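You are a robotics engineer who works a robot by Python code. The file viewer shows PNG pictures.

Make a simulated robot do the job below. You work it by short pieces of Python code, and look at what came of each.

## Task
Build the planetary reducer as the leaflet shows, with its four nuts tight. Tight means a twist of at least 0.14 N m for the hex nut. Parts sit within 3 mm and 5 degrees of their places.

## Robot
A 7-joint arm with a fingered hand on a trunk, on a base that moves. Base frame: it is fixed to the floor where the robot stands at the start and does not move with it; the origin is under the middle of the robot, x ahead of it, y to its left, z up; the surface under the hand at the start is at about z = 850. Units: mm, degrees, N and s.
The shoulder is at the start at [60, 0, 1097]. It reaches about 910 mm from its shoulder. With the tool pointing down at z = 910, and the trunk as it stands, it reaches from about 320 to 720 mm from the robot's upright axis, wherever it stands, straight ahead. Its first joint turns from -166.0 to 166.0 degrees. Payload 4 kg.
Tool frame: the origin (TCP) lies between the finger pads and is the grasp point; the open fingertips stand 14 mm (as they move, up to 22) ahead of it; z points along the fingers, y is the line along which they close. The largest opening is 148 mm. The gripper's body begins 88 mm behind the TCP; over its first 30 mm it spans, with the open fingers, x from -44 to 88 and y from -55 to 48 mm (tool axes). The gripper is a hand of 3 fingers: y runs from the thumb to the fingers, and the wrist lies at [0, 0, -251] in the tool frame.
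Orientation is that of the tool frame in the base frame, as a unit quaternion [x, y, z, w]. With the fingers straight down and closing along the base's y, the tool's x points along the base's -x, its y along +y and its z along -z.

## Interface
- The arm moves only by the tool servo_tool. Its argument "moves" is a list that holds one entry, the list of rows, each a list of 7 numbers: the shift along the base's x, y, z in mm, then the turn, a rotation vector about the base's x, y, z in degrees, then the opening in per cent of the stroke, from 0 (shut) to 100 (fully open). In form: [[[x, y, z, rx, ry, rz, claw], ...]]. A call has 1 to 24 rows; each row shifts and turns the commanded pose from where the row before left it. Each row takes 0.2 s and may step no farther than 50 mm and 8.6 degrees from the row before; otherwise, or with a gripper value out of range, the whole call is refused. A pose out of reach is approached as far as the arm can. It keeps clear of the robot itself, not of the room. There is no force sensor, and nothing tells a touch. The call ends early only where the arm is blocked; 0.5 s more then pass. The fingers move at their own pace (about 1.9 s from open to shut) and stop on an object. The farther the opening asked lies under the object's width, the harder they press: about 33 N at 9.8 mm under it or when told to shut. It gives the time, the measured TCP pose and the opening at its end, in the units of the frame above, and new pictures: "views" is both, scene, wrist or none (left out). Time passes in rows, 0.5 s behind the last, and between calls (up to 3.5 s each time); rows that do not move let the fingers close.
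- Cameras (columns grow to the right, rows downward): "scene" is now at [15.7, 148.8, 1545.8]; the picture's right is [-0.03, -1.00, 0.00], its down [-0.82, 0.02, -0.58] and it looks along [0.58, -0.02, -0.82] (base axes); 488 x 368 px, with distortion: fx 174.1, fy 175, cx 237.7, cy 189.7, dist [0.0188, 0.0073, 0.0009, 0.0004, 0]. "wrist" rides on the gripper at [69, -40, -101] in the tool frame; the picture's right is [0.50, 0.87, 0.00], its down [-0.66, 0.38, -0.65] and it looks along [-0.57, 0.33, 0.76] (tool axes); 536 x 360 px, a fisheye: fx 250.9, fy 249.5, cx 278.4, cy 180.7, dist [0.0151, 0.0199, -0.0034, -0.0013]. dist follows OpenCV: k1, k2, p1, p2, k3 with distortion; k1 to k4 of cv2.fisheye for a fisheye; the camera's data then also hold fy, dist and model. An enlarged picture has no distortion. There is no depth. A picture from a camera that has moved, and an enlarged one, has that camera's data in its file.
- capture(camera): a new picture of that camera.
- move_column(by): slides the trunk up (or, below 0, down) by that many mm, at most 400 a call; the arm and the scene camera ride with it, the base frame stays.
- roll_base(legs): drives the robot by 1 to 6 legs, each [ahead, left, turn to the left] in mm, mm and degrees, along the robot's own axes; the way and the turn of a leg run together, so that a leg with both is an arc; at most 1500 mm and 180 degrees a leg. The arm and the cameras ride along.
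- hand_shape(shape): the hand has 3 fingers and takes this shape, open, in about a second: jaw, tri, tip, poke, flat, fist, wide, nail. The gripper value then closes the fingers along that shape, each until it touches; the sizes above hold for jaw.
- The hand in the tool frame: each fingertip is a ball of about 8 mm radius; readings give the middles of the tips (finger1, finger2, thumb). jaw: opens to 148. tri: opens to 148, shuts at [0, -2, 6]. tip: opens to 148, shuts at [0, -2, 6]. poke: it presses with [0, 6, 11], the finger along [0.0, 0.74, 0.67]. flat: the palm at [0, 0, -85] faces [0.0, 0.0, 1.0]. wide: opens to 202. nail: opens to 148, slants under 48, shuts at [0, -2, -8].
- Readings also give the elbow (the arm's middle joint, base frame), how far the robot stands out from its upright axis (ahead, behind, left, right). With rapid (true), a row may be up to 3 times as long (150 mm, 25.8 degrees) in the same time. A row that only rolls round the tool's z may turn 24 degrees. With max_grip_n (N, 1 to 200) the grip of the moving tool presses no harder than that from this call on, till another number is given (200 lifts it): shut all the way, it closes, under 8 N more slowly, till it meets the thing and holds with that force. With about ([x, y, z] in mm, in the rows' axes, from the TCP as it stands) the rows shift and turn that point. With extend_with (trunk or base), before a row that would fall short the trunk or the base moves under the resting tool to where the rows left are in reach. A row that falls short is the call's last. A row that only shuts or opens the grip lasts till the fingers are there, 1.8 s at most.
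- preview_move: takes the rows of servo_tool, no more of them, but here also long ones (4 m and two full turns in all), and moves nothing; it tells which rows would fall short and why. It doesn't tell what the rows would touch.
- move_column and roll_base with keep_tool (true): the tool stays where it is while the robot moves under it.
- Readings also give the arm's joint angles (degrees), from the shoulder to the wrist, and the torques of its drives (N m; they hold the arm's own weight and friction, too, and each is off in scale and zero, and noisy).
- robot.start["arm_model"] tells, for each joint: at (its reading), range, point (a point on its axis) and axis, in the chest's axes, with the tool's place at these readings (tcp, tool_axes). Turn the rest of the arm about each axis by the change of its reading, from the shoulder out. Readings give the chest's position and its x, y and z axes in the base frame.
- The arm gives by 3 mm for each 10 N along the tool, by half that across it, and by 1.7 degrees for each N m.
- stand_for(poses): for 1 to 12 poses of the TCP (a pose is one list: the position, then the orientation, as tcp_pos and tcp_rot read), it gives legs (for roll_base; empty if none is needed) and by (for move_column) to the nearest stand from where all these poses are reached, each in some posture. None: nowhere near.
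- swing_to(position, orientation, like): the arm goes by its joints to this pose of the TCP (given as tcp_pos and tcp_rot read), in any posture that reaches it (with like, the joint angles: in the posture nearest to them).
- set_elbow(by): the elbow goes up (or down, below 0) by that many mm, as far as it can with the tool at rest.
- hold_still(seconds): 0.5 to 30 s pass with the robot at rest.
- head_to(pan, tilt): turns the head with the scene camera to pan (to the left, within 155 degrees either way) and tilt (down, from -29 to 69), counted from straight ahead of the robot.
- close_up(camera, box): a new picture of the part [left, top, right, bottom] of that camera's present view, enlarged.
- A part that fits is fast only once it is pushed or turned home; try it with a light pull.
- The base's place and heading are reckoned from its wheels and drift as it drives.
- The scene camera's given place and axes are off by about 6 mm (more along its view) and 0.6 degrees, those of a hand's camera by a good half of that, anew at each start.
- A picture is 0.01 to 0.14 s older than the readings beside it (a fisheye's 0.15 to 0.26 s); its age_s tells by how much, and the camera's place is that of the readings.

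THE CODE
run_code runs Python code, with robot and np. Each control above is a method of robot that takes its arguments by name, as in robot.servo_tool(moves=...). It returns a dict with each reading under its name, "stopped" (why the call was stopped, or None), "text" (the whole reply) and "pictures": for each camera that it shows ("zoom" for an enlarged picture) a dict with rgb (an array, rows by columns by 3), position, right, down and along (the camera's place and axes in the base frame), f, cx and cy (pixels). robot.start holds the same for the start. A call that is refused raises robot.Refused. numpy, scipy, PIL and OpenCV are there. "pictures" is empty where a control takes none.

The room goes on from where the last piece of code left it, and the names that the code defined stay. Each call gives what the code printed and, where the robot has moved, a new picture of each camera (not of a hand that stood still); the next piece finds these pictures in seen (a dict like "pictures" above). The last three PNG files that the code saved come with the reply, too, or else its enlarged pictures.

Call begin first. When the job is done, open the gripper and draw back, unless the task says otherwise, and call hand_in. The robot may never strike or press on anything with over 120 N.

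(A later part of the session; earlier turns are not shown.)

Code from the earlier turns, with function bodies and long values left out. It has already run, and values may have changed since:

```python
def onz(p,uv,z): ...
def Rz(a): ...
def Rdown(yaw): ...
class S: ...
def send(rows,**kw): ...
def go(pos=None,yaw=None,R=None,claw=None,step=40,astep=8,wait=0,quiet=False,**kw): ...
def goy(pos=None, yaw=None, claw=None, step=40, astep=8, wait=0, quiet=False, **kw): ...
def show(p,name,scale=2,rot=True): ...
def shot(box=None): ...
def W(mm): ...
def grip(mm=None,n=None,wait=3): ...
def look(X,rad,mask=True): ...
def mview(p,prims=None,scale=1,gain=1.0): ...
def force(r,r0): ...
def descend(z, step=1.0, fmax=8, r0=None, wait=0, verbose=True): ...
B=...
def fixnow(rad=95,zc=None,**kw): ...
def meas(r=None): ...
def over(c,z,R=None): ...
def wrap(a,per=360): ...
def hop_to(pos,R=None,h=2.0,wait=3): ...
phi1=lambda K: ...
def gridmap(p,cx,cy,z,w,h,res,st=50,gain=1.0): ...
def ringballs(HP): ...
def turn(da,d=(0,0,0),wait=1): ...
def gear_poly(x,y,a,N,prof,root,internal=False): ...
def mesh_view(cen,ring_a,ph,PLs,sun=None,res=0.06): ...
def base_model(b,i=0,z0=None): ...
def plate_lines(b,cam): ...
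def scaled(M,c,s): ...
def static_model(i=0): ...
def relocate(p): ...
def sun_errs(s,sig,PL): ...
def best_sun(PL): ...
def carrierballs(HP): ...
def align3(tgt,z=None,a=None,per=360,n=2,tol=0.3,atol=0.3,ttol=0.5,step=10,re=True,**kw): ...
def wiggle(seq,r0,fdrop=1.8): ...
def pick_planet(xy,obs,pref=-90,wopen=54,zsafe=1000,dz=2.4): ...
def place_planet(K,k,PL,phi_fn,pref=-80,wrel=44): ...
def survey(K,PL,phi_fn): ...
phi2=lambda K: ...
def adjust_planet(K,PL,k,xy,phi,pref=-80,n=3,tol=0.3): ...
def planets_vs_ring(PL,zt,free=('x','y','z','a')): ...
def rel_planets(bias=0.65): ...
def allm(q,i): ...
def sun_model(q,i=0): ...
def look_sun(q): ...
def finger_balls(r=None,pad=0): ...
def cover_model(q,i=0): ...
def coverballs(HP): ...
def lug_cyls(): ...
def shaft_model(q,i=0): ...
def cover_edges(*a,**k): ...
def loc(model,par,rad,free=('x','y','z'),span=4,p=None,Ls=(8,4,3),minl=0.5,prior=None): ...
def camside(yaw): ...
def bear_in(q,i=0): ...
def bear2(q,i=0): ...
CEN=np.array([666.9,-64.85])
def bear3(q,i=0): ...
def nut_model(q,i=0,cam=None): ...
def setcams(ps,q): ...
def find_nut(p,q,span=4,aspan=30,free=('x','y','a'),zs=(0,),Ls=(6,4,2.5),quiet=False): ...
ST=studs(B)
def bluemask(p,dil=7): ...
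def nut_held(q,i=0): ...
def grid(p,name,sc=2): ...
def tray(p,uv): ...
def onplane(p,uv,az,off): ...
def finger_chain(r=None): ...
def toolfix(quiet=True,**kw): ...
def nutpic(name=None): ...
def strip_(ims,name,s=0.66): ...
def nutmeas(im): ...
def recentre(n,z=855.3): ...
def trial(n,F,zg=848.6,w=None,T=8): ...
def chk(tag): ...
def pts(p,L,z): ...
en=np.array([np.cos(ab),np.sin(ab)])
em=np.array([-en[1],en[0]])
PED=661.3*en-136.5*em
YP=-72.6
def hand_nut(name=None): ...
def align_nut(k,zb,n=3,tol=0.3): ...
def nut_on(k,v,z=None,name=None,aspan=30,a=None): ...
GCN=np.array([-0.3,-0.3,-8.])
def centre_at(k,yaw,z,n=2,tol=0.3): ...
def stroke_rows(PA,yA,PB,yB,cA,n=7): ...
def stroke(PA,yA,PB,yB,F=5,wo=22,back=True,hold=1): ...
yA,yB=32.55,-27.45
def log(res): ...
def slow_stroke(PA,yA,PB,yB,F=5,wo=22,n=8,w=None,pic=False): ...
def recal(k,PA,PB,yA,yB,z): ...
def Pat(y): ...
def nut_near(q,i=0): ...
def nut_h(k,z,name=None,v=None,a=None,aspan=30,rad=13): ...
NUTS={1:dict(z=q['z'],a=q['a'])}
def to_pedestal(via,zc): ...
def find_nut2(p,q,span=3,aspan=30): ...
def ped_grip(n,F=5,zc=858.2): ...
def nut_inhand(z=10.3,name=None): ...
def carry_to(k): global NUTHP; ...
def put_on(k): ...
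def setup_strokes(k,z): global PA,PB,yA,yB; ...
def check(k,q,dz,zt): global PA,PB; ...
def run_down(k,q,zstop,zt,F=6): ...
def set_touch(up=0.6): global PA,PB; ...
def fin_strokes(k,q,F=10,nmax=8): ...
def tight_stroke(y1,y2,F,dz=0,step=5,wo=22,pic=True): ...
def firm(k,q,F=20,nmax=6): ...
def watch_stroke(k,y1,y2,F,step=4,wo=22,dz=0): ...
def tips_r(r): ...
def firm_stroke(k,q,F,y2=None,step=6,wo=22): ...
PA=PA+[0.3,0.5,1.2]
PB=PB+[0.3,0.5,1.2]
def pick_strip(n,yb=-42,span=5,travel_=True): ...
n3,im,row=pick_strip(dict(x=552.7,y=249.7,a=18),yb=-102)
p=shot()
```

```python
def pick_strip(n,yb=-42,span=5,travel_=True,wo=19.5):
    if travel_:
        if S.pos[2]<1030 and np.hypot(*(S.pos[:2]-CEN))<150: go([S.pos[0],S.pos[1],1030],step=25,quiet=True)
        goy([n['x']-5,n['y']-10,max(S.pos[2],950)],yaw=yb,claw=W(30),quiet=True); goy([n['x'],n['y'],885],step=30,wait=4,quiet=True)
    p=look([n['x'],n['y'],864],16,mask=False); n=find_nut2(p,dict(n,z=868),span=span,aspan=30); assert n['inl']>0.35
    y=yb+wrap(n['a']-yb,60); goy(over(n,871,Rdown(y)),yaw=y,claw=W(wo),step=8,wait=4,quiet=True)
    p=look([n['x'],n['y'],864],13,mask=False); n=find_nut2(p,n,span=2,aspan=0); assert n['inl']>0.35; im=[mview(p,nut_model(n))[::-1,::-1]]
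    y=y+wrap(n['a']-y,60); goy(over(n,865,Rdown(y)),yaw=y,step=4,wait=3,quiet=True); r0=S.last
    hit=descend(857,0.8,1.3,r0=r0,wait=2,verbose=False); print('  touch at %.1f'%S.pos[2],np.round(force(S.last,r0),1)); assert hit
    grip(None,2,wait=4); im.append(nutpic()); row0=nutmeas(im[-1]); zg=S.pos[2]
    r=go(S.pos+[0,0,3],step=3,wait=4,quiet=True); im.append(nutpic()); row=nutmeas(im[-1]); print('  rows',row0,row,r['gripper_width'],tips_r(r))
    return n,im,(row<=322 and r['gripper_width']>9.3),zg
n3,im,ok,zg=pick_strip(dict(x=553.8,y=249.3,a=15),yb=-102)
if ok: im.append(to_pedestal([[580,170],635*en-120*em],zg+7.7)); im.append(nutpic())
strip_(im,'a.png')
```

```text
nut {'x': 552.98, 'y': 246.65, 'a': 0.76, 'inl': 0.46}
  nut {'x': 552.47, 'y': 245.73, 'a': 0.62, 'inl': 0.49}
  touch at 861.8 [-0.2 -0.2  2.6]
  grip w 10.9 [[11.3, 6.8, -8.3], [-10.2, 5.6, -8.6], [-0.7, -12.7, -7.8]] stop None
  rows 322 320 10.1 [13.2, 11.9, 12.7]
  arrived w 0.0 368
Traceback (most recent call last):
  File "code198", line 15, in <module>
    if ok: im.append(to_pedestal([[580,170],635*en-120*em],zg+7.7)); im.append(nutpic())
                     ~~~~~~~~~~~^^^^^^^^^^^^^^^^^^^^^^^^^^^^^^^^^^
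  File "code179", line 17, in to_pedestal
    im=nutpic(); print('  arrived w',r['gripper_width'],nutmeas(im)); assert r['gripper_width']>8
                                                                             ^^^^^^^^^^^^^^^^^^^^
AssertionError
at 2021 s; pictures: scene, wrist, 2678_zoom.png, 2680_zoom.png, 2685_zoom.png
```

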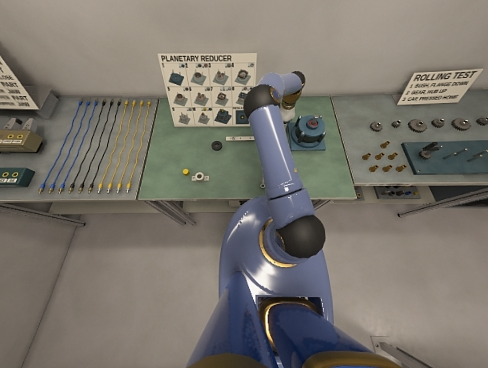

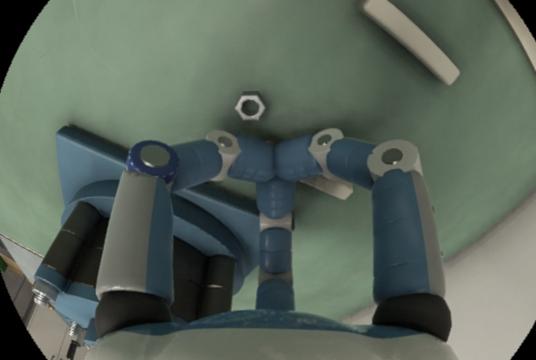

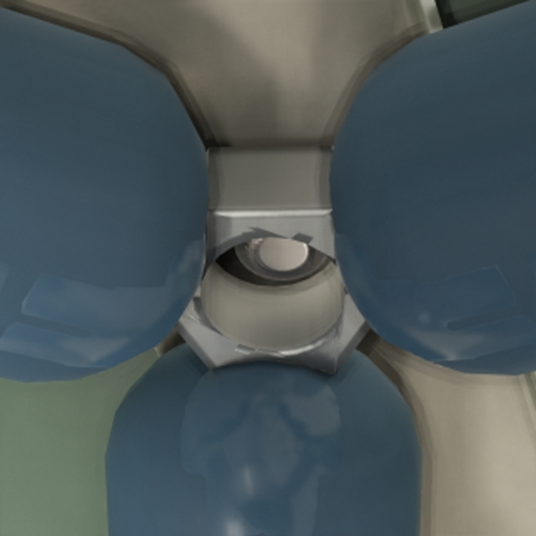

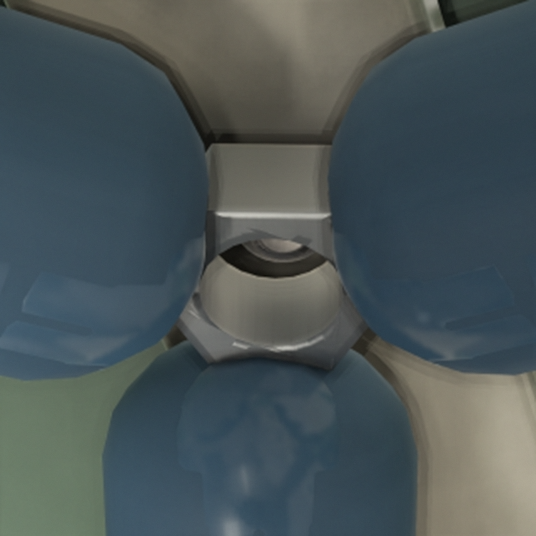

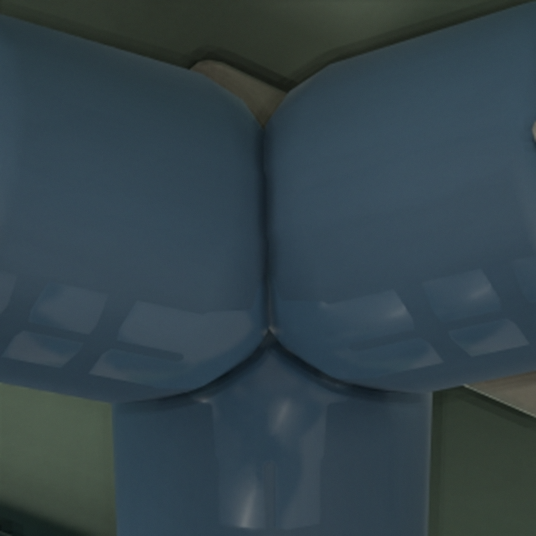

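```python
p=shot(); c=onz(p,np.array([[250.,104]]),856)[0]; print(c,c[:2]@en,c[:2]@em)
go(S.pos+[0,0,12],claw=W(30),step=6,quiet=True); r=goy([c[0],c[1],878],wait=4)
p=look([c[0],c[1],853],16,mask=False); n3=find_nut2(p,dict(x=c[0],y=c[1],z=856.3,a=0),span=5,aspan=30)
pn=np.array([n3['x'],n3['y']]); print(pn@en,pn@em); show(mview(p,nut_model(n3)),'a.png',1)
def nail_pts(w):
    rt=7+0.55*w; out=[]
    for az in (30,150,270):
        e=np.array([np.cos(np.radians(az)),np.sin(np.radians(az)),0]); ch=[(rt,8.3,8.5),(rt+21.3,16,9.5),(54+0.55*(rt-12.3),44,10.5),(40.5,83.5,12)]
        for a,b in zip(ch[:-1],ch[1:]):
            for s in np.linspace(0,1,10): x=np.array(a)*(1-s)+np.array(b)*s; out.append([*(x[0]*e[:2]),x[1],x[2]])
    return np.array(out)
def nail_clear(xy,z,yaw,w):
    P=nail_pts(w); X=(Rz(yaw)[:2,:2]@(P[:,:2]*[-1,1]).T).T if False else (Rdown(yaw)[:2,:2]@P[:,:2].T).T; X=X+xy; Z=P[:,2]+z; n_=X@en; m_=X@em
    def box(n0,n1,m0,m1,zt): return (np.sqrt(np.maximum(np.maximum(n0-n_,n_-n1),0)**2+np.maximum(np.maximum(m0-m_,m_-m1),0)**2+np.maximum(Z-zt,0)**2)-P[:,3]).min()
    def cy(c,r,zt): return (np.sqrt(np.maximum(np.linalg.norm(X-c,axis=1)-r,0)**2+np.maximum(Z-zt,0)**2)-P[:,3]).min()
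    return dict(bar=box(655.3,712,-141.5,-131.5,861),bar1=box(655,712,-53,-40,861),strip=box(593,617,-52,150,861),plate=box(533,702,-346,-176,862),ring=min([cy(CEN,62,936)]+[cy(s,10,947) for s in ST]))
for y in n3['a']%60+np.arange(-240,61,60): print(round(y,1),{k:round(float(v),1) for k,v in nail_clear(pn,848.6,y,22).items()})
```

```text
[642.5   78.19 856.  ] 636.4798245528149 -117.51726768239875
t=2023 cmd [642.5   78.19 878.  ] yaw -72.6 | err [-0.29  4.26 -0.6 ] [ 0.01 -0.57 -0.25] | w 28.5 | stop None
  nut {'x': 643.83, 'y': 76.34, 'a': -13.01, 'inl': 0.66}
637.1980627125233 -119.68541076976646
-193.0 {'bar': -3.9, 'bar1': 19.9, 'strip': 42.8, 'plate': 10.2, 'ring': 22.4}
-133.0 {'bar': 2.4, 'bar1': 39.7, 'strip': 20.5, 'plate': 10.5, 'ring': 19.8}
-73.0 {'bar': -3.9, 'bar1': 19.9, 'strip': 42.8, 'plate': 10.2, 'ring': 22.4}
-13.0 {'bar': 2.4, 'bar1': 39.7, 'strip': 20.5, 'plate': 10.5, 'ring': 19.8}
47.0 {'bar': -3.9, 'bar1': 19.9, 'strip': 42.8, 'plate': 10.2, 'ring': 22.4}
107.0 {'bar': 2.4, 'bar1': 39.7, 'strip': 20.5, 'plate': 10.5, 'ring': 19.8}
at 2023 s; pictures: scene, wrist, a.png
```

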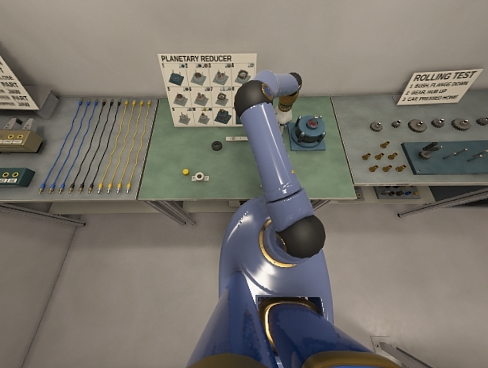

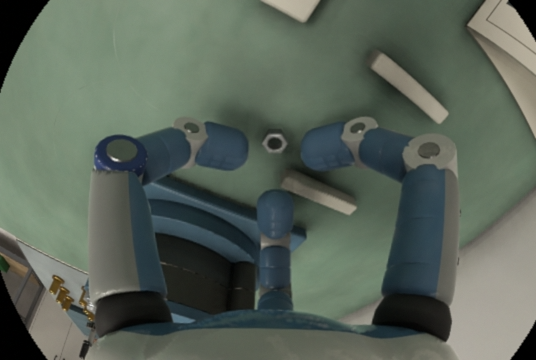

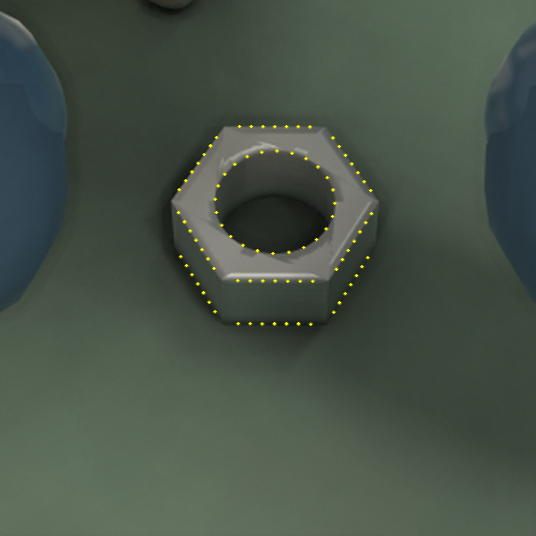

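```python
def pick_mat(n,y,wo=21):
    goy(over(n,868,Rdown(y)),yaw=y,claw=W(wo),step=10,wait=4,quiet=True)
    p=look([n['x'],n['y'],853],13,mask=False); n=find_nut2(p,n,span=2.5,aspan=0); assert n['inl']>0.35
    y=y+wrap(n['a']-y,60); goy(over(n,853,Rdown(y)),yaw=y,step=5,wait=3,quiet=True); r0=S.last; im=[nutpic()]
    hit=descend(846,0.8,1.8,r0=r0,wait=2,verbose=False); print('  touch at %.1f'%S.pos[2],np.round(force(S.last,r0),1)); assert hit
    grip(None,2,wait=3); im.append(nutpic()); row0=nutmeas(im[-1]); zg=S.pos[2]
    r=go(S.pos+[0,0,3],step=3,wait=2,quiet=True); im.append(nutpic()); row=nutmeas(im[-1]); print('  rows',row0,row,r['gripper_width'],tips_r(r))
    return n,im,(row<=318 and r['gripper_width']>9.3),zg
n3,im,ok,zg=pick_mat(n3,-13)
if ok: im.append(to_pedestal([],zg+16.5)); im.append(nutpic())
strip_(im,'a.png')
```

```text
nut {'x': 644.4, 'y': 76.59, 'a': -13.36, 'inl': 0.67}
  touch at 849.0 [-0.7  0.2  3.3]
  grip w 11.5 [[12.7, 5.4, -9.1], [-11.4, 6.6, -9.6], [-0.4, -13.4, -9.1]] stop None
  rows 314 312 11.4 [12.6, 12.8, 13.4]
  arrived w 11.4 311
  F [ 0.2 -0.4 -0.3]
  grip w 24.0 [[16.9, 9.7, -9.1], [-17.1, 10.3, -8.4], [0.0, -20.1, -9.3]] stop None
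at 2040 s; pictures: scene, wrist, a.png
```

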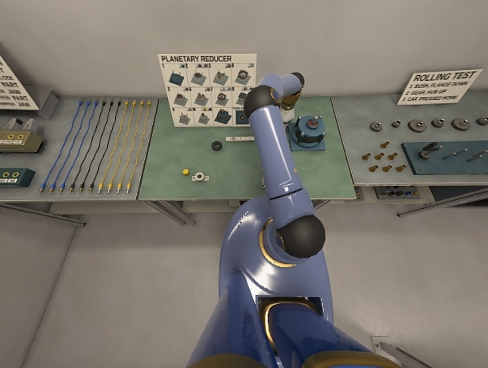

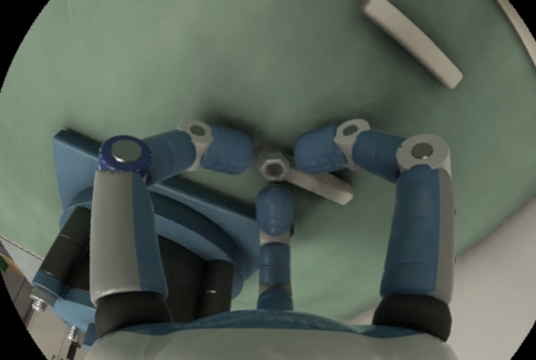

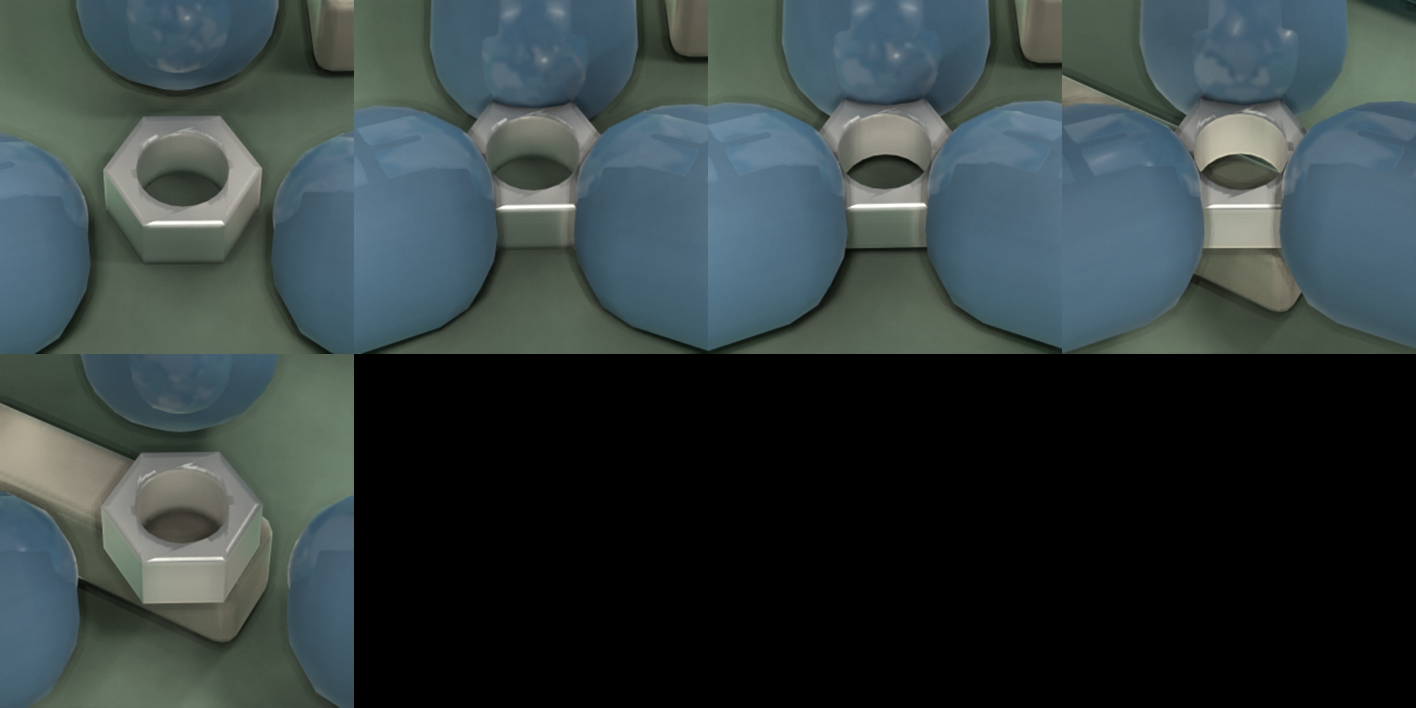

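```python
n3,ims=ped_grip(dict(x=PED[0],y=PED[1],a=YP),F=4,zc=859.0); strip_(ims,'b.png'); NUTHP=hand_nut(name='a.png'); print(NUTHP)
```

```text
nut {'x': 671.99, 'y': 66.94, 'a': -72.88, 'inl': 0.54}
  off n,m -0.04 -0.57
  F [-0.   0.  -0.2]
  grip w 11.5 [[11.2, 6.6, -9.1], [-13.1, 6.8, -8.1], [0.4, -13.2, -9.5]] stop None
  F [ 0.7 -2.2  0.6]
   11.5 [[11.2, 6.6, -9.1], [-12.3, 6.4, -8.6], [0.4, -13.2, -9.5]]
  nut in hand [ -0.65  -0.29 -10.93] a 1.0 tilt 2.1 3.3 inl 0.43 mad 0.24 w 11.5
[ -0.29  -0.5  -11.43]
at 2044 s; pictures: scene, wrist, b.png, a.png
```

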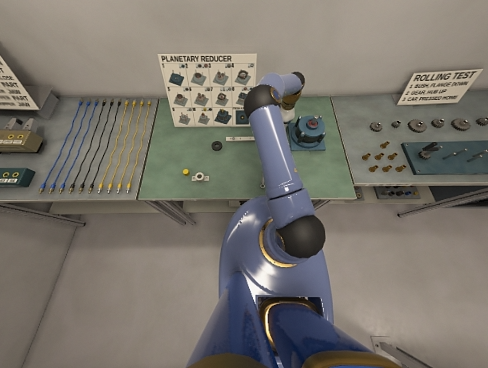

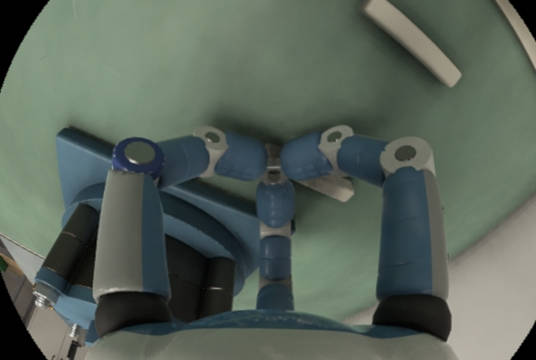

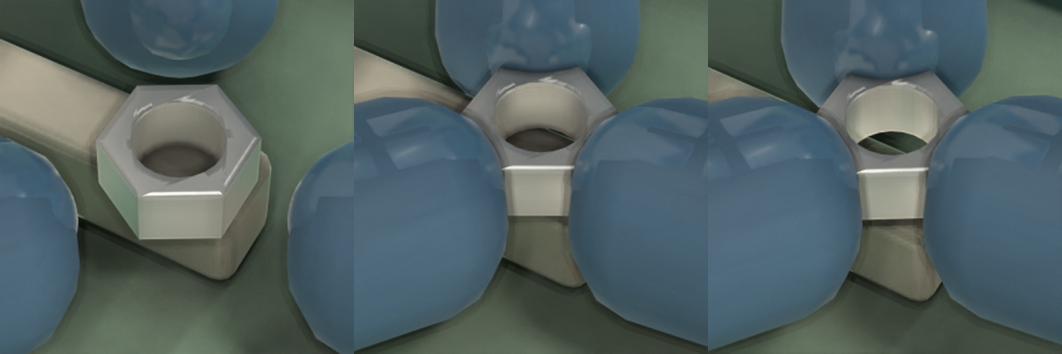

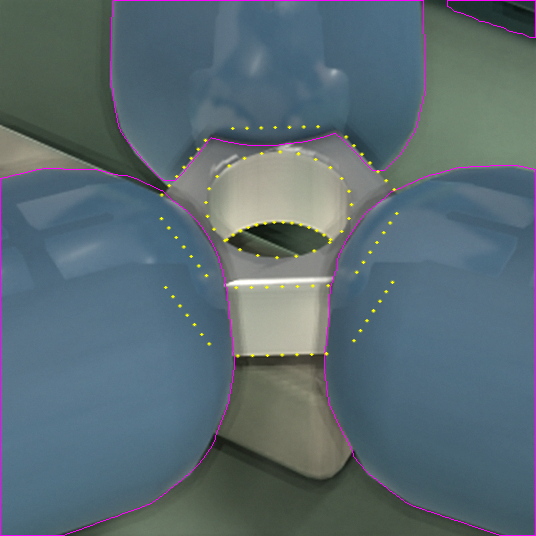

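```python
carry_to(0); ims,b=put_on(0)
if b<943:
    grip(22); S.heldballs=None; go(wait=1,quiet=True); q=nut_h(0,947.5); ims.append(S.raw)
strip_(ims,'b.png')
```

```text
w 11.6
  nut in hand [ -0.77   0.03 -10.16] a 0.1 tilt 0.3 3.5 inl 0.34 mad 0.23 w 10.9
   [ -0.18  -0.32 -11.  ] [-11.8, 64.6, -56.0, 65.6, 51.8, 73.1, -42.9]
  nut off [-1.77  3.12 15.13] inl 0.53
  nut off [ 0.63 -2.05  1.03] inl 0.27
  nut off [ 0.26  2.8  -0.11] inl 0.52
  nut off [-0.57 -0.63 -0.35] inl 0.49
   bottom(cmd) 948.7 [-0.4  0.1  0.7] 10.9
   bottom(cmd) 947.7 [-0.6  0.1  1.1] 10.9
   bottom(cmd) 946.7 [ 0.1  0.  -0.2] 8.9
   bottom(cmd) 945.7 [0.4 0.9 0.2] 8.4
   bottom(cmd) 944.7 [0.6 1.2 1. ] 7.7
   bottom(cmd) 943.7 [-0.2  0.4  0.5] 6.6
   bottom(cmd) 942.7 [0.6 0.  0.9] 6.5
   bottom(cmd) 941.7 [-0.   0.   2.5] 6.0
  grip w 20.9 [[16.7, 10.3, -7.8], [-16.0, 8.7, -8.0], [-0.9, -18.9, -7.9]] stop None
  nut top 949.34 (948.51) a 3.2 inl 0.13 tip off -0.15 -0.09
at 2063 s; pictures: scene, wrist, a.png, b.png
```

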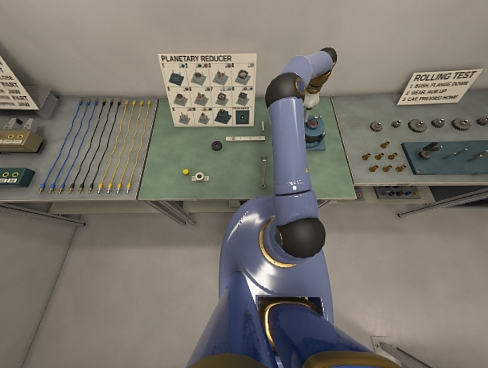

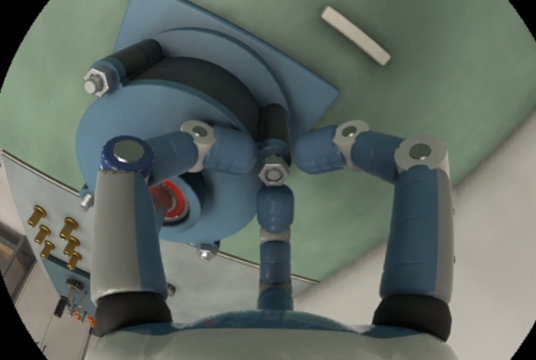

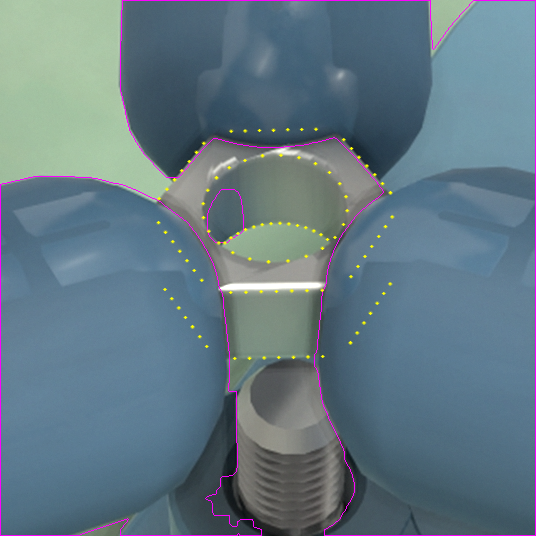

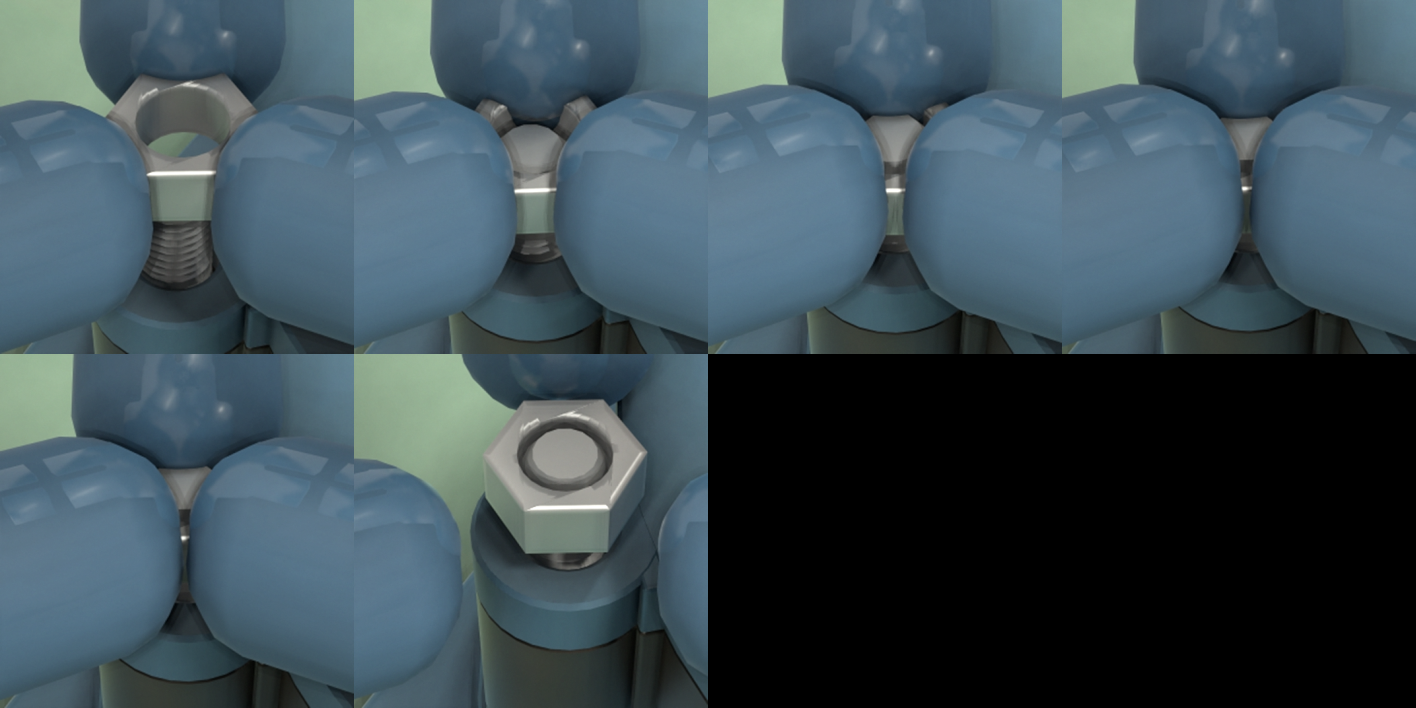

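```python
v=fixnow(zc=905,span=4.5); print(meas()[0]-S.pos)
d=v['tool'][0]-S.pos; d[2]=0; S.pos=S.pos+d; PED=np.array([670.5,68.3])
v=fixnow(zc=905); q=nut_h(0,947.5,v=v,name='b.png')
setup_strokes(0,936.8)
q,ims=run_down(0,q,943.3,936.8,F=4); strip_(ims,'a.png')
```

```text
camfix: tool-cmd [-0.5   4.39 -0.84] [ 0.2  -0.48 -0.32] inl 0.56 mad 0.29
[-1.41  3.75 -1.14]
  camfix: tool-cmd [ 0.   -0.01 -0.83] [ 0.18 -0.49 -0.3 ] inl 0.56 mad 0.29
  nut top 947.13 (947.15) a 50.9 inl 1.00 tip off 0.09 -0.12
  yaw -69.5 cmd [699.01  -3.51 937.84] left [-0.14 -0.11 -0.22] inl 0.53
  yaw -117.5 cmd [699.46  -3.95 937.74] left [-0.1   0.43  0.14] inl 0.49
  yaw -57.5 cmd [698.94  -2.77 937.44] left [ 0.12 -0.33  0.11] inl 0.57
  nut top 946.35 (946.38) a 12.4 inl 1.00 tip off -0.04 -0.04
     [(0.1, 10.5), (0.0, 10.9), (-0.02, 11.3), (-0.02, 10.8)]
  nut top 945.53 (945.58) a 11.4 inl 0.96 tip off -0.02 -0.03
     [(0.01, 11.4), (0.07, 11.4), (0.03, 11.0), (0.02, 11.3)]
  nut top 944.69 (944.72) a 12.3 inl 1.00 tip off -0.09 -0.02
     [(0.04, 9.9), (-0.02, 11.6), (0.07, 10.9), (0.03, 10.3)]
  nut top 943.84 (943.88) a 11.1 inl 1.00 tip off 0.03 -0.03
     [(0.01, 11.2), (0.0, 10.6), (0.04, 10.8), (0.02, 10.7)]
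  nut top 943.22 (943.24) a 10.6 inl 0.98 tip off 0.00 -0.01
     [(0.04, 10.4), (0.0, 10.3), (0.06, 11.4)]
at 2196 s; pictures: scene, wrist, b.png, a.png
```

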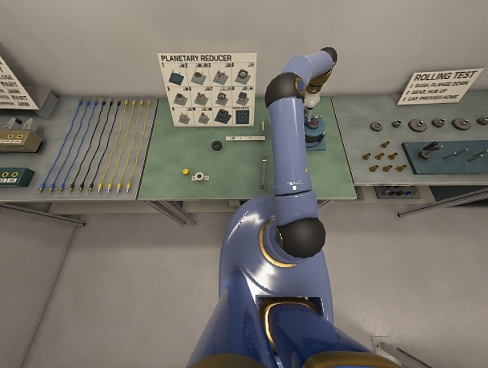

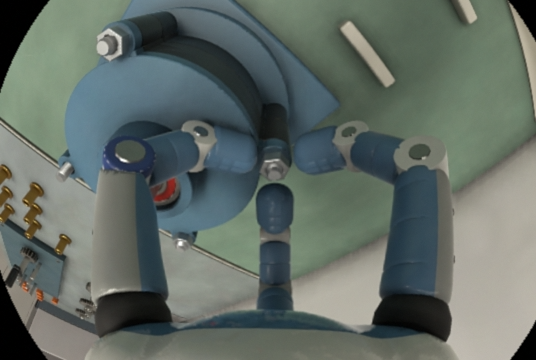

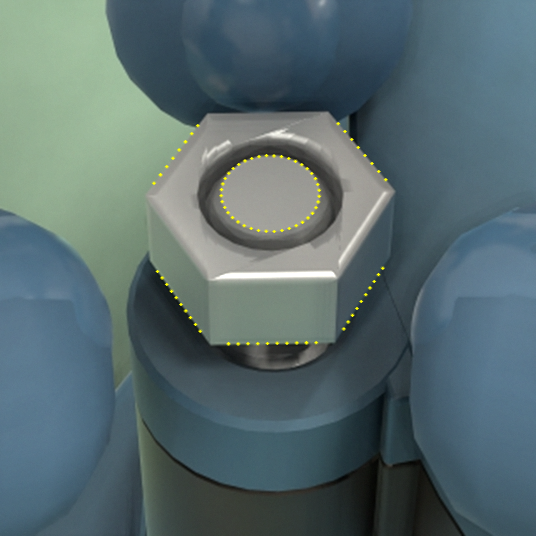

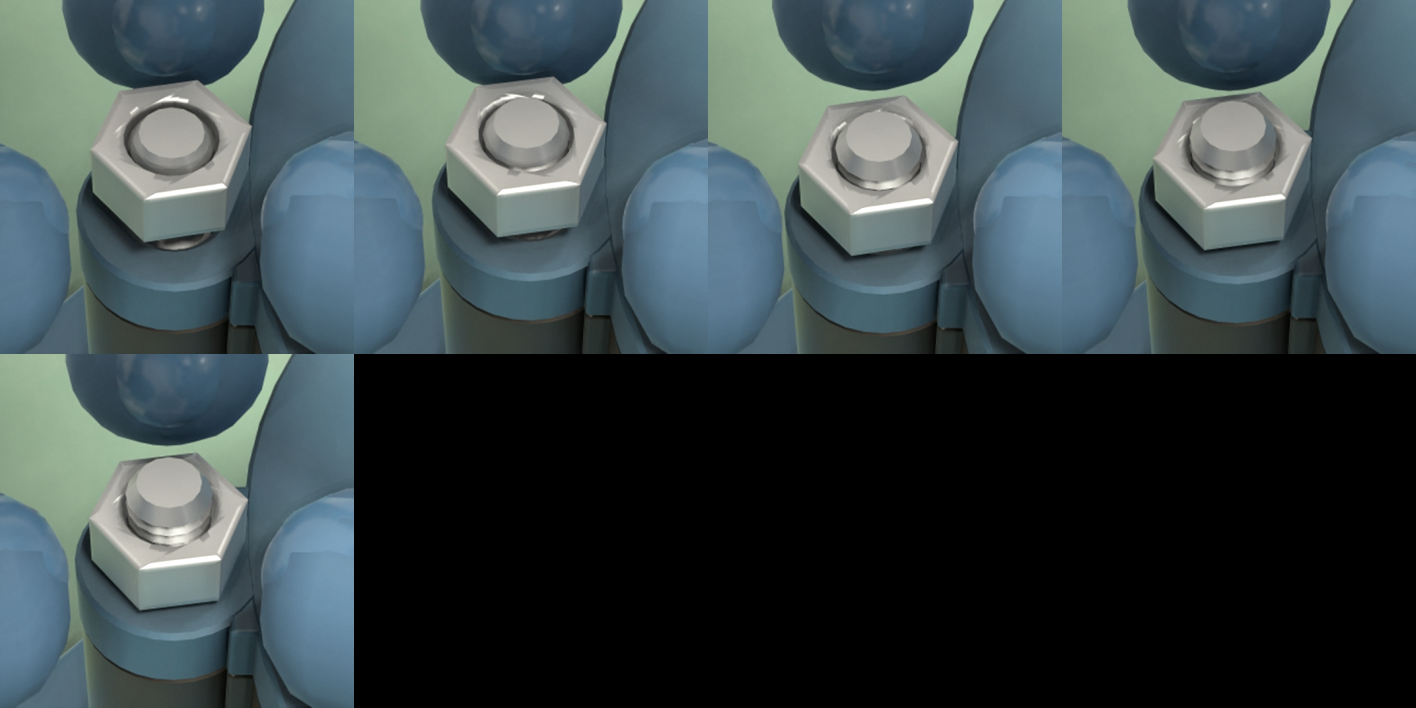

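```python
PA=PA-[0,0,0.7]; PB=PB-[0,0,0.7]; hop_to(PA)
q,ims=run_down(0,q,942.65,936.1,F=5)
ims=[]
for j in range(3):
    q=firm_stroke(0,q,12,step=5); ims.append(S.raw)
strip_(ims,'a.png')
```

```text
nut top 942.62 (942.63) a 8.2 inl 0.76 tip off -0.00 0.02
     [(0.04, 9.4), (0.03, 3.7), (0.01, 10.3)]
stroke -57 -> -116 F 12 t7 [0.01, 0.0, 0.02, 0.07, 0.06, 0.05, 0.07, 0.09, 0.06, 0.02, 0.01, 0.09, 0.07] free 0.06 0.07 w 3.5 3.7 tool [ -0.7   0.2 937. ]
  nut top 942.40 (942.39) a 5.6 inl 0.78 tip off -0.06 -0.03
   lag at start 5.6, at end 1.5
stroke -57 -> -116 F 12 t7 [0.07, 0.07, 0.02, 0.03, 0.03, 0.03, 0.08, 0.1, 0.07, 0.05, 0.08, 0.06, 0.12] free 0.08 -0.01 w 4.8 3.5 tool [ -0.4   0.9 935.7]
  nut top 942.34 (942.78) a 55.4 inl 0.78 tip off -0.18 -0.03
   lag at start 3.0, at end -8.6
stroke -67 -> -116 F 12 t7 [0.05, 0.08, 0.08, 0.01, 0.08, 0.08, 0.05, 0.06, 0.03, 0.05, 0.04] free 0.07 0.05 w 4.4 4.3 tool [ -0.    1.  935.3]
  nut top 942.14 (942.16) a 3.5 inl 0.80 tip off -0.02 -0.03
   lag at start 2.0, at end -0.5
at 2257 s; pictures: scene, wrist, a.png
```

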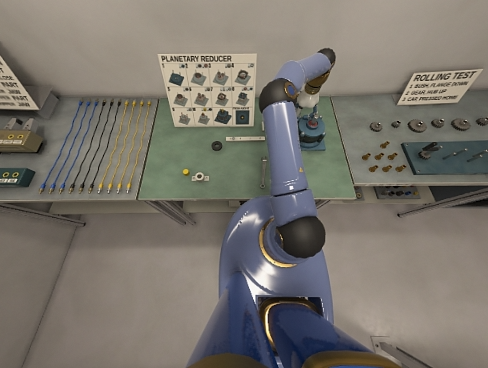

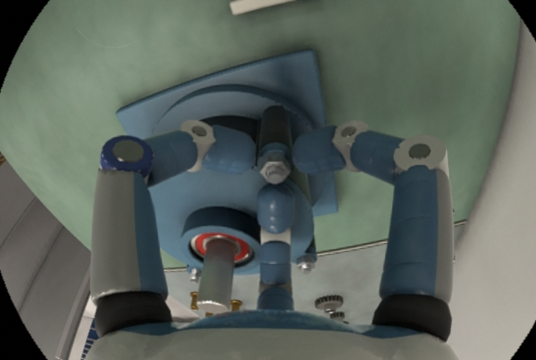

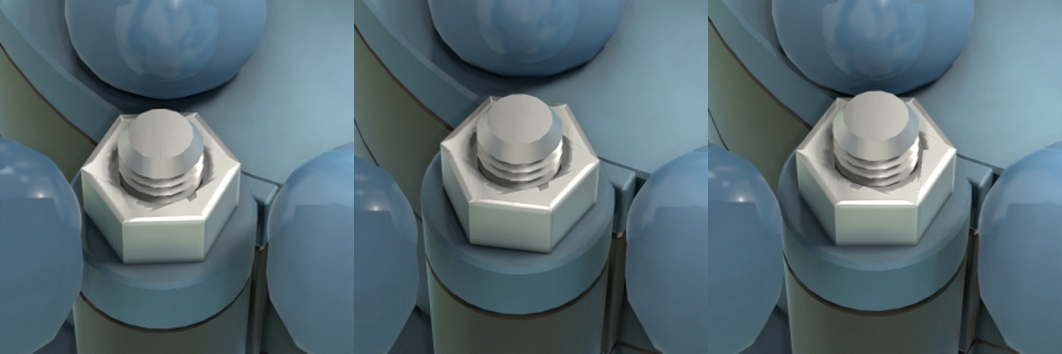

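```python
ims=[]
for j in range(3):
    q=firm_stroke(0,q,12,step=5); ims.append(S.raw)
strip_(ims,'a.png')
```

```text
stroke -58 -> -116 F 12 t7 [0.05, 0.09, 0.0, 0.05, 0.04, 0.07, 0.04, 0.1, 0.08, 0.11, 0.03, 0.1, 0.06] free 0.08 0.01 w 6.4 4.7 tool [ -0.    0.7 935. ]
  nut top 942.01 (942.03) a 5.3 inl 0.89 tip off -0.15 -0.04
   lag at start 2.0, at end 1.3
stroke -57 -> -116 F 12 t7 [0.07, 0.06, 0.08, 0.01, 0.03, 0.09, 0.09, 0.01, 0.01, 0.0, 0.07, 0.11, 0.08] free 0.05 0.02 w 7.3 6.7 tool [ -0.2   1.5 934.8]
  nut top 941.97 (941.99) a 6.2 inl 0.89 tip off -0.10 -0.16
   lag at start 2.8, at end 2.2
stroke -57 -> -116 F 12 t7 [0.07, 0.06, 0.09, 0.08, 0.08, 0.1, 0.11, 0.1, 0.11, 0.04, 0.16, 0.09, 0.19] free 0.04 0.01 w 7.4 7.1 tool [ -0.4   2.1 934.3]
  nut top 941.98 (942.00) a 19.6 inl 0.68 tip off 0.03 -0.07
   lag at start 3.7, at end 15.6
at 2297 s; pictures: scene, wrist, a.png
```

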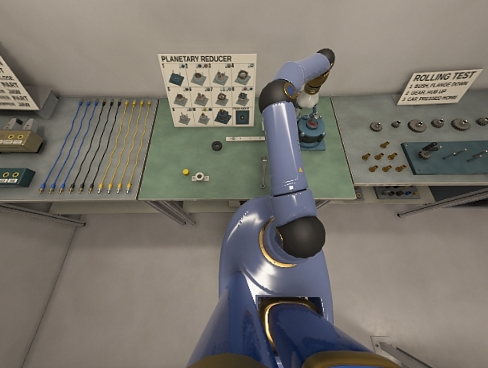

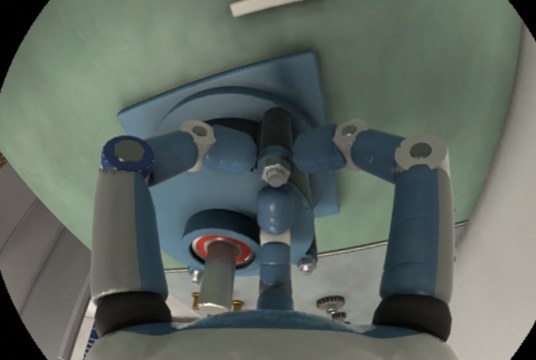

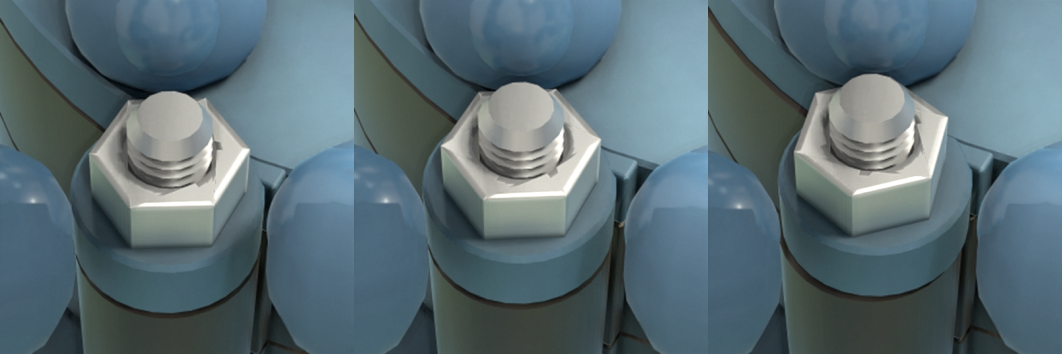

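```python
def recentre_stroke(k,zt=936.1):
    global PA,PB
    goy(PA+[0,0,1.5],yaw=yA,claw=W(22),quiet=True); goy(PA,wait=3,quiet=True); v=fixnow(quiet=True,zc=905,span=3.5); t,Rt=v['tool']; e=np.array([*(ST[k]-(t+Rt@GCN)[:2]),zt-t[2]])
    assert np.linalg.norm(e)<4.5; print('   shift',np.round(e,2)); PA=PA+e; PB=PB+e; hop_to(PA); return nut_h(k,942.1)
q=recentre_stroke(0); ims=[S.raw]
q=firm_stroke(0,q,33,y2=yA-32,step=3); ims.append(S.raw)
q=recentre_stroke(0)
q=firm_stroke(0,q,33,y2=yA-32,step=3); ims.append(S.raw)
q=recentre_stroke(0); ims.append(S.raw); strip_(ims,'a.png')
```

```text
shift [ 0.83 -3.39  2.02]
  nut top 945.25 (944.53) a 20.7 inl 0.74 tip off -0.27 -0.35
stroke -57 -> -89 F 33 t7 [0.07, 0.2, 0.14, 0.2, 0.1, 0.24, 0.2, 0.07, 0.16, 0.12, 0.17, 0.16] free 0.06 0.06 w 6.7 4.6 tool [ -0.9   0.8 937. ]
  nut top 943.49 (943.60) a 52.4 inl 0.32 tip off 0.02 0.06
   lag at start 18.2, at end 21.9
   shift [ 0.35 -1.02 -0.21]
  nut top 943.77 (943.55) a 51.7 inl 0.26 tip off -0.08 0.03
stroke -70 -> -89 F 33 t7 [0.13, 0.2, 0.18, 0.22, 0.22, 0.16, 0.22, 0.17] free 0.02 0.05 w 6.2 5.8 tool [  3.1  -1.9 938.4]
  nut top 945.54 (944.28) a 31.3 inl 0.30 tip off 0.18 -0.17
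   lag at start 2.0, at end 0.7
   shift [ 0.52  0.02 -0.44]
  nut top 942.24 (941.98) a 33.0 inl 0.39 tip off -0.17 0.00
at 2327 s; pictures: scene, wrist, a.png
```

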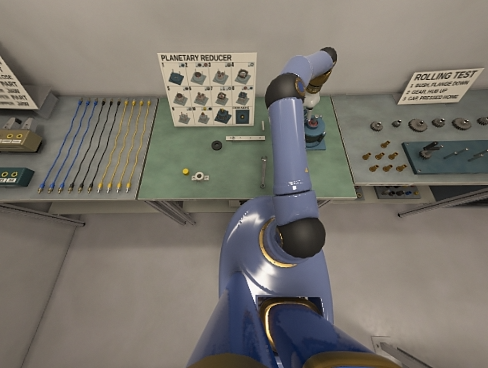

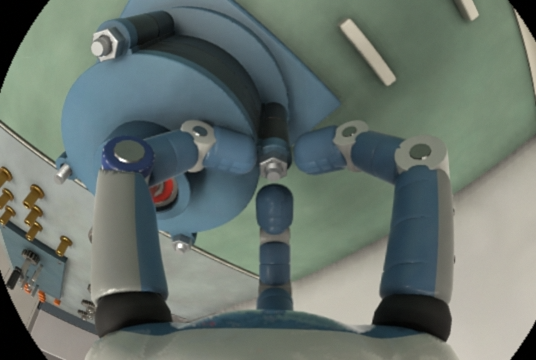

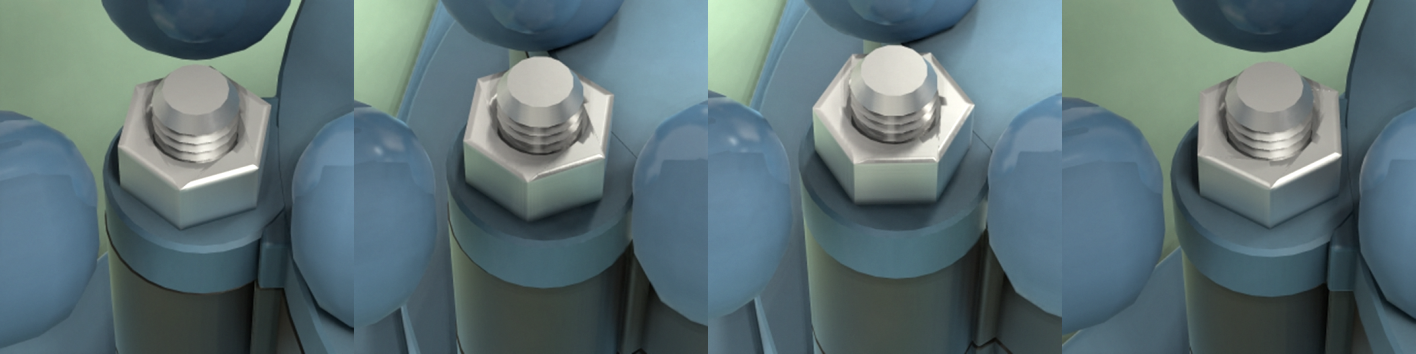

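```python
def reanchor(span=5):
    global PA,PB
    v=fixnow(quiet=True,zc=905,span=span); best=v
    if v['q_'][0]<0.45:
        P=S.pos.copy()
        for dz in (-3,3):
            S.pos=P+[0,0,dz]; v=fixnow(quiet=True,zc=905,span=span)
            if v['q_'][0]>best['q_'][0]: best=v
        S.pos=P
    d=best['tool'][0]-S.pos; print('   anchor',np.round(d,2),'inl %.2f'%best['q_'][0],'reading',np.round(meas()[0]-S.pos,1)); assert best['q_'][0]>0.4
    S.pos=S.pos+d; PA=PA+d; PB=PB+d; return best
def recentre_stroke(k,zt=936.1):
    global PA,PB
    goy(PA+[0,0,1.5],yaw=yA,claw=W(22),quiet=True); goy(PA,wait=3,quiet=True); v=reanchor(); t,Rt=v['tool']; e=np.array([*(ST[k]-(t+Rt@GCN)[:2]),zt-t[2]])
    assert np.linalg.norm(e)<4.5; print('   shift',np.round(e,2))
    if np.linalg.norm(e)>0.5: PA=PA+e; PB=PB+e; hop_to(PA)
    return nut_h(k,942.1)
q=recentre_stroke(0); ims=[S.raw]
for j in range(2):
    y1=yA-((yA-q['a']+2)%60); y1=yA if y1<yB+20 else y1
    q=firm_stroke(0,q,33,y2=max(y1-36,yB+1.5),step=3); q=recentre_stroke(0); ims.append(S.raw)
strip_(ims,'a.png')
```

```text
anchor [-0.57  4.02 -3.64] inl 0.56 reading [-1.1  3.3 -2.8]
   shift [-1.37 -0.14  1.52]
  nut top 942.44 (941.95) a 32.1 inl 0.75 tip off 0.02 0.01
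stroke -90 -> -116 F 33 t7 [0.13, 0.25, 0.25, 0.22, 0.22, 0.2, 0.31, 0.32, 0.3, 0.37] free 0.04 0.04 w 7.1 6.9 tool [  0.3   0.  936.1]
  nut top 941.88 (941.88) a 10.7 inl 0.93 tip off 0.00 -0.04
   lag at start 2.0, at end 6.7
   anchor [ 0.28  0.08 -0.44] inl 0.53 reading [-0.3 -0.9 -0.8]
   shift [-0.32 -0.08  0.44]
  nut top 942.49 (942.30) a 11.1 inl 0.59 tip off 0.05 0.01
stroke -57 -> -93 F 33 t7 [0.19, 0.29, 0.24, 0.34, 0.3, 0.29, 0.27, 0.26, 0.2, 0.2, 0.22, 0.21, 0.06] free 0.03 0.03 w 7.6 6.8 tool [ -0.1   0.5 935.7]
  nut top 941.87 (941.87) a 11.2 inl 0.72 tip off 0.06 -0.01
   lag at start 8.5, at end -15.4
   anchor [-0.39  0.55 -0.62] inl 0.55 reading [-0.2  0.5 -0.5]
   shift [ 0.4  -0.55  0.62]
  nut top 942.49 (942.31) a 11.3 inl 0.59 tip off 0.06 -0.00
at 2357 s; pictures: scene, wrist, a.png
```

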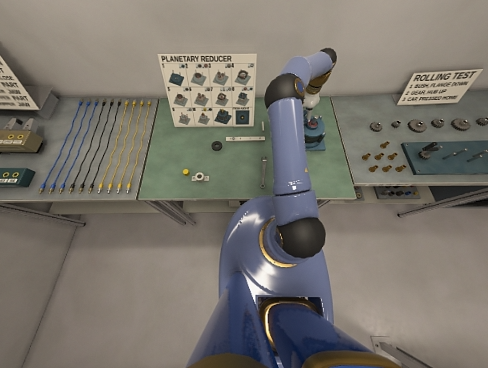

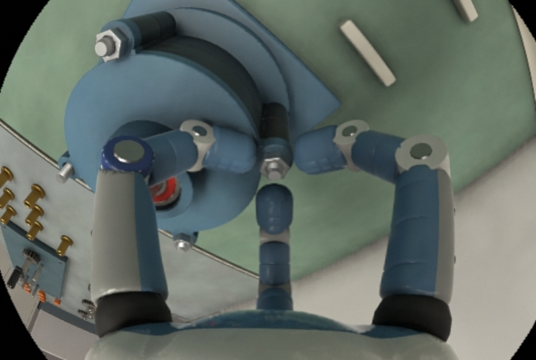

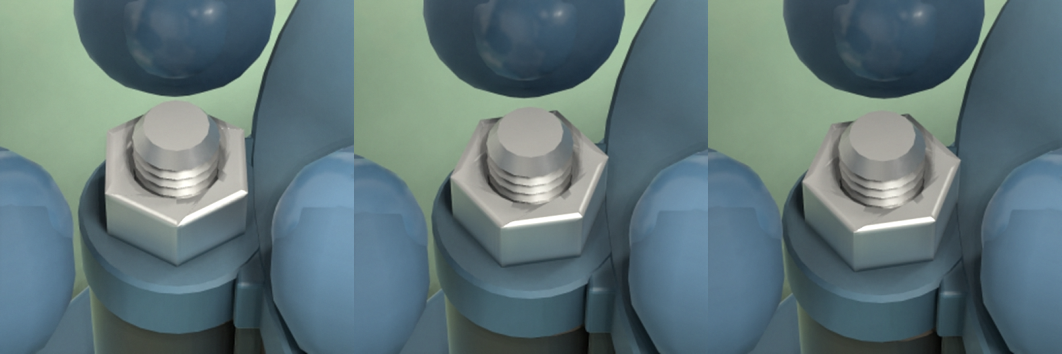

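```python
def side_stroke(k,q,F=33,out=2.5,up=0.0,turn=27,step=3,wo=22,y1=None):
    if y1 is None:
        y1=yA-((yA-q['a']+2)%60)
        if y1<yB+14: y1=yA
    y2=max(y1-turn,yB+1.5); u=(ST[k]-np.array([B['x'],B['y']]))/B['Rs']; d=np.array([*(out*u),up])
    if abs(S.yaw-y1)>0.01 or np.linalg.norm(S.pos-Pat(y1))>0.01: goy(Pat(y1)+[0,0,1.2],yaw=y1,claw=W(wo),quiet=True); goy(Pat(y1),wait=2,quiet=True)
    r0=S.last; rc=send([[0]*7]*3,max_grip_n=F); r=send([[*d,0,0,0,0]]+[[0]*7]*2); out_=[r]; n=int(np.ceil(abs(y2-y1)/step)); ims=[nutpic()]
    for row in stroke_rows(Pat(y1),y1,Pat(y2),y2,0,n):
        r=send([row,[0]*7]); assert not r['stopped']; S.yaw+=row[5]; out_.append(r)
    ims.append(nutpic()); send([[*(-d),0,0,0,0]]+[[0]*7]); ro=send([[0]*6+[W(wo)]]*3); a0=q['a']
    ch=np.array(S.last['chest axes']).T if 'chest axes' in S.last else np.eye(3)
    print('stroke %.0f -> %.0f F %g out %.1f up %.1f'%(y1,y2,F,out,up),'t7',[o['joint torques'][6] for o in out_],'free',r0['joint torques'][6],ro['joint torques'][6],'w',out_[1]['gripper_width'],out_[-1]['gripper_width'],'F',np.round(np.mean([force(o,r0) for o in out_],0),1))
    q=recentre_stroke(k); print('   advanced %.1f (mod 60)'%((a0-q['a']+15)%60-15)); return q,ims+[S.raw]
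q,ims=side_stroke(0,q); strip_(ims,'a.png')
```

```text
stroke -57 -> -84 F 33 out 2.5 up 0.0 t7 [0.19, 0.32, 0.31, 0.37, 0.29, 0.3, 0.31, 0.31, 0.25, 0.27] free 0.04 0.03 w 8.2 7.3 F [-3.7 -3.6  0.8]
   anchor [ 0.33 -0.44  0.27] inl 0.55 reading [ 1.  -1.3  0.8]
   shift [-0.33  0.42 -0.27]
  nut top 942.45 (941.98) a 11.0 inl 0.52 tip off 0.08 -0.00
   advanced 0.4 (mod 60)
at 2370 s; pictures: scene, wrist, a.png
```

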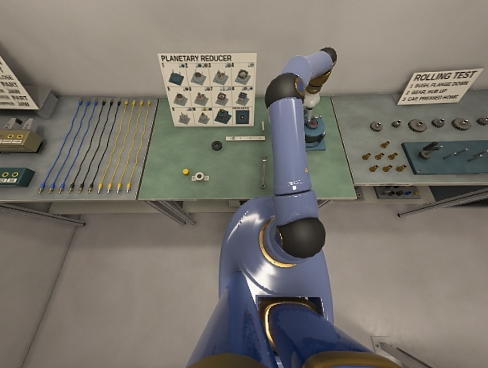

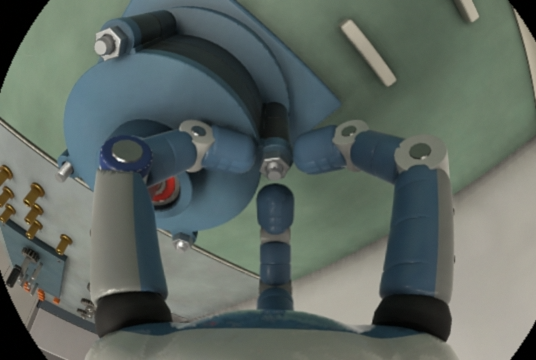

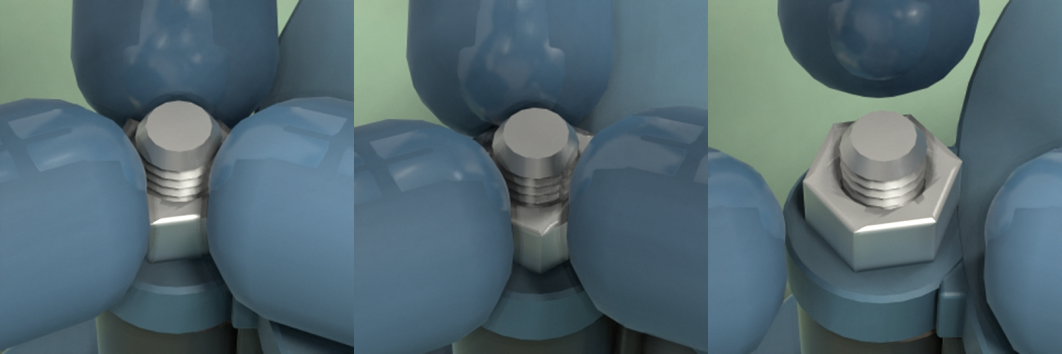

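```python
NUTS[0]=dict(z=q['z'],a=q['a'])
go(S.pos+[0,0,25],step=10,quiet=True)
n4,im,ok,zg=pick_strip(dict(x=541.5,y=283,a=18),yb=-102,span=6)
strip_(im,'a.png')
```

```text
nut {'x': 541.58, 'y': 285.14, 'a': 30.31, 'inl': 0.54}
  nut {'x': 541.07, 'y': 285.09, 'a': 30.31, 'inl': 0.68}
  touch at 860.2 [1.1 0.1 2.7]
  grip w 12.6 [[10.2, 5.4, -9.4], [-10.9, 5.9, -9.0], [0.2, -16.2, -8.5]] stop None
  rows 327 332 11.8 [11.5, 12.4, 15.0]
at 2385 s; pictures: scene, wrist, a.png
```

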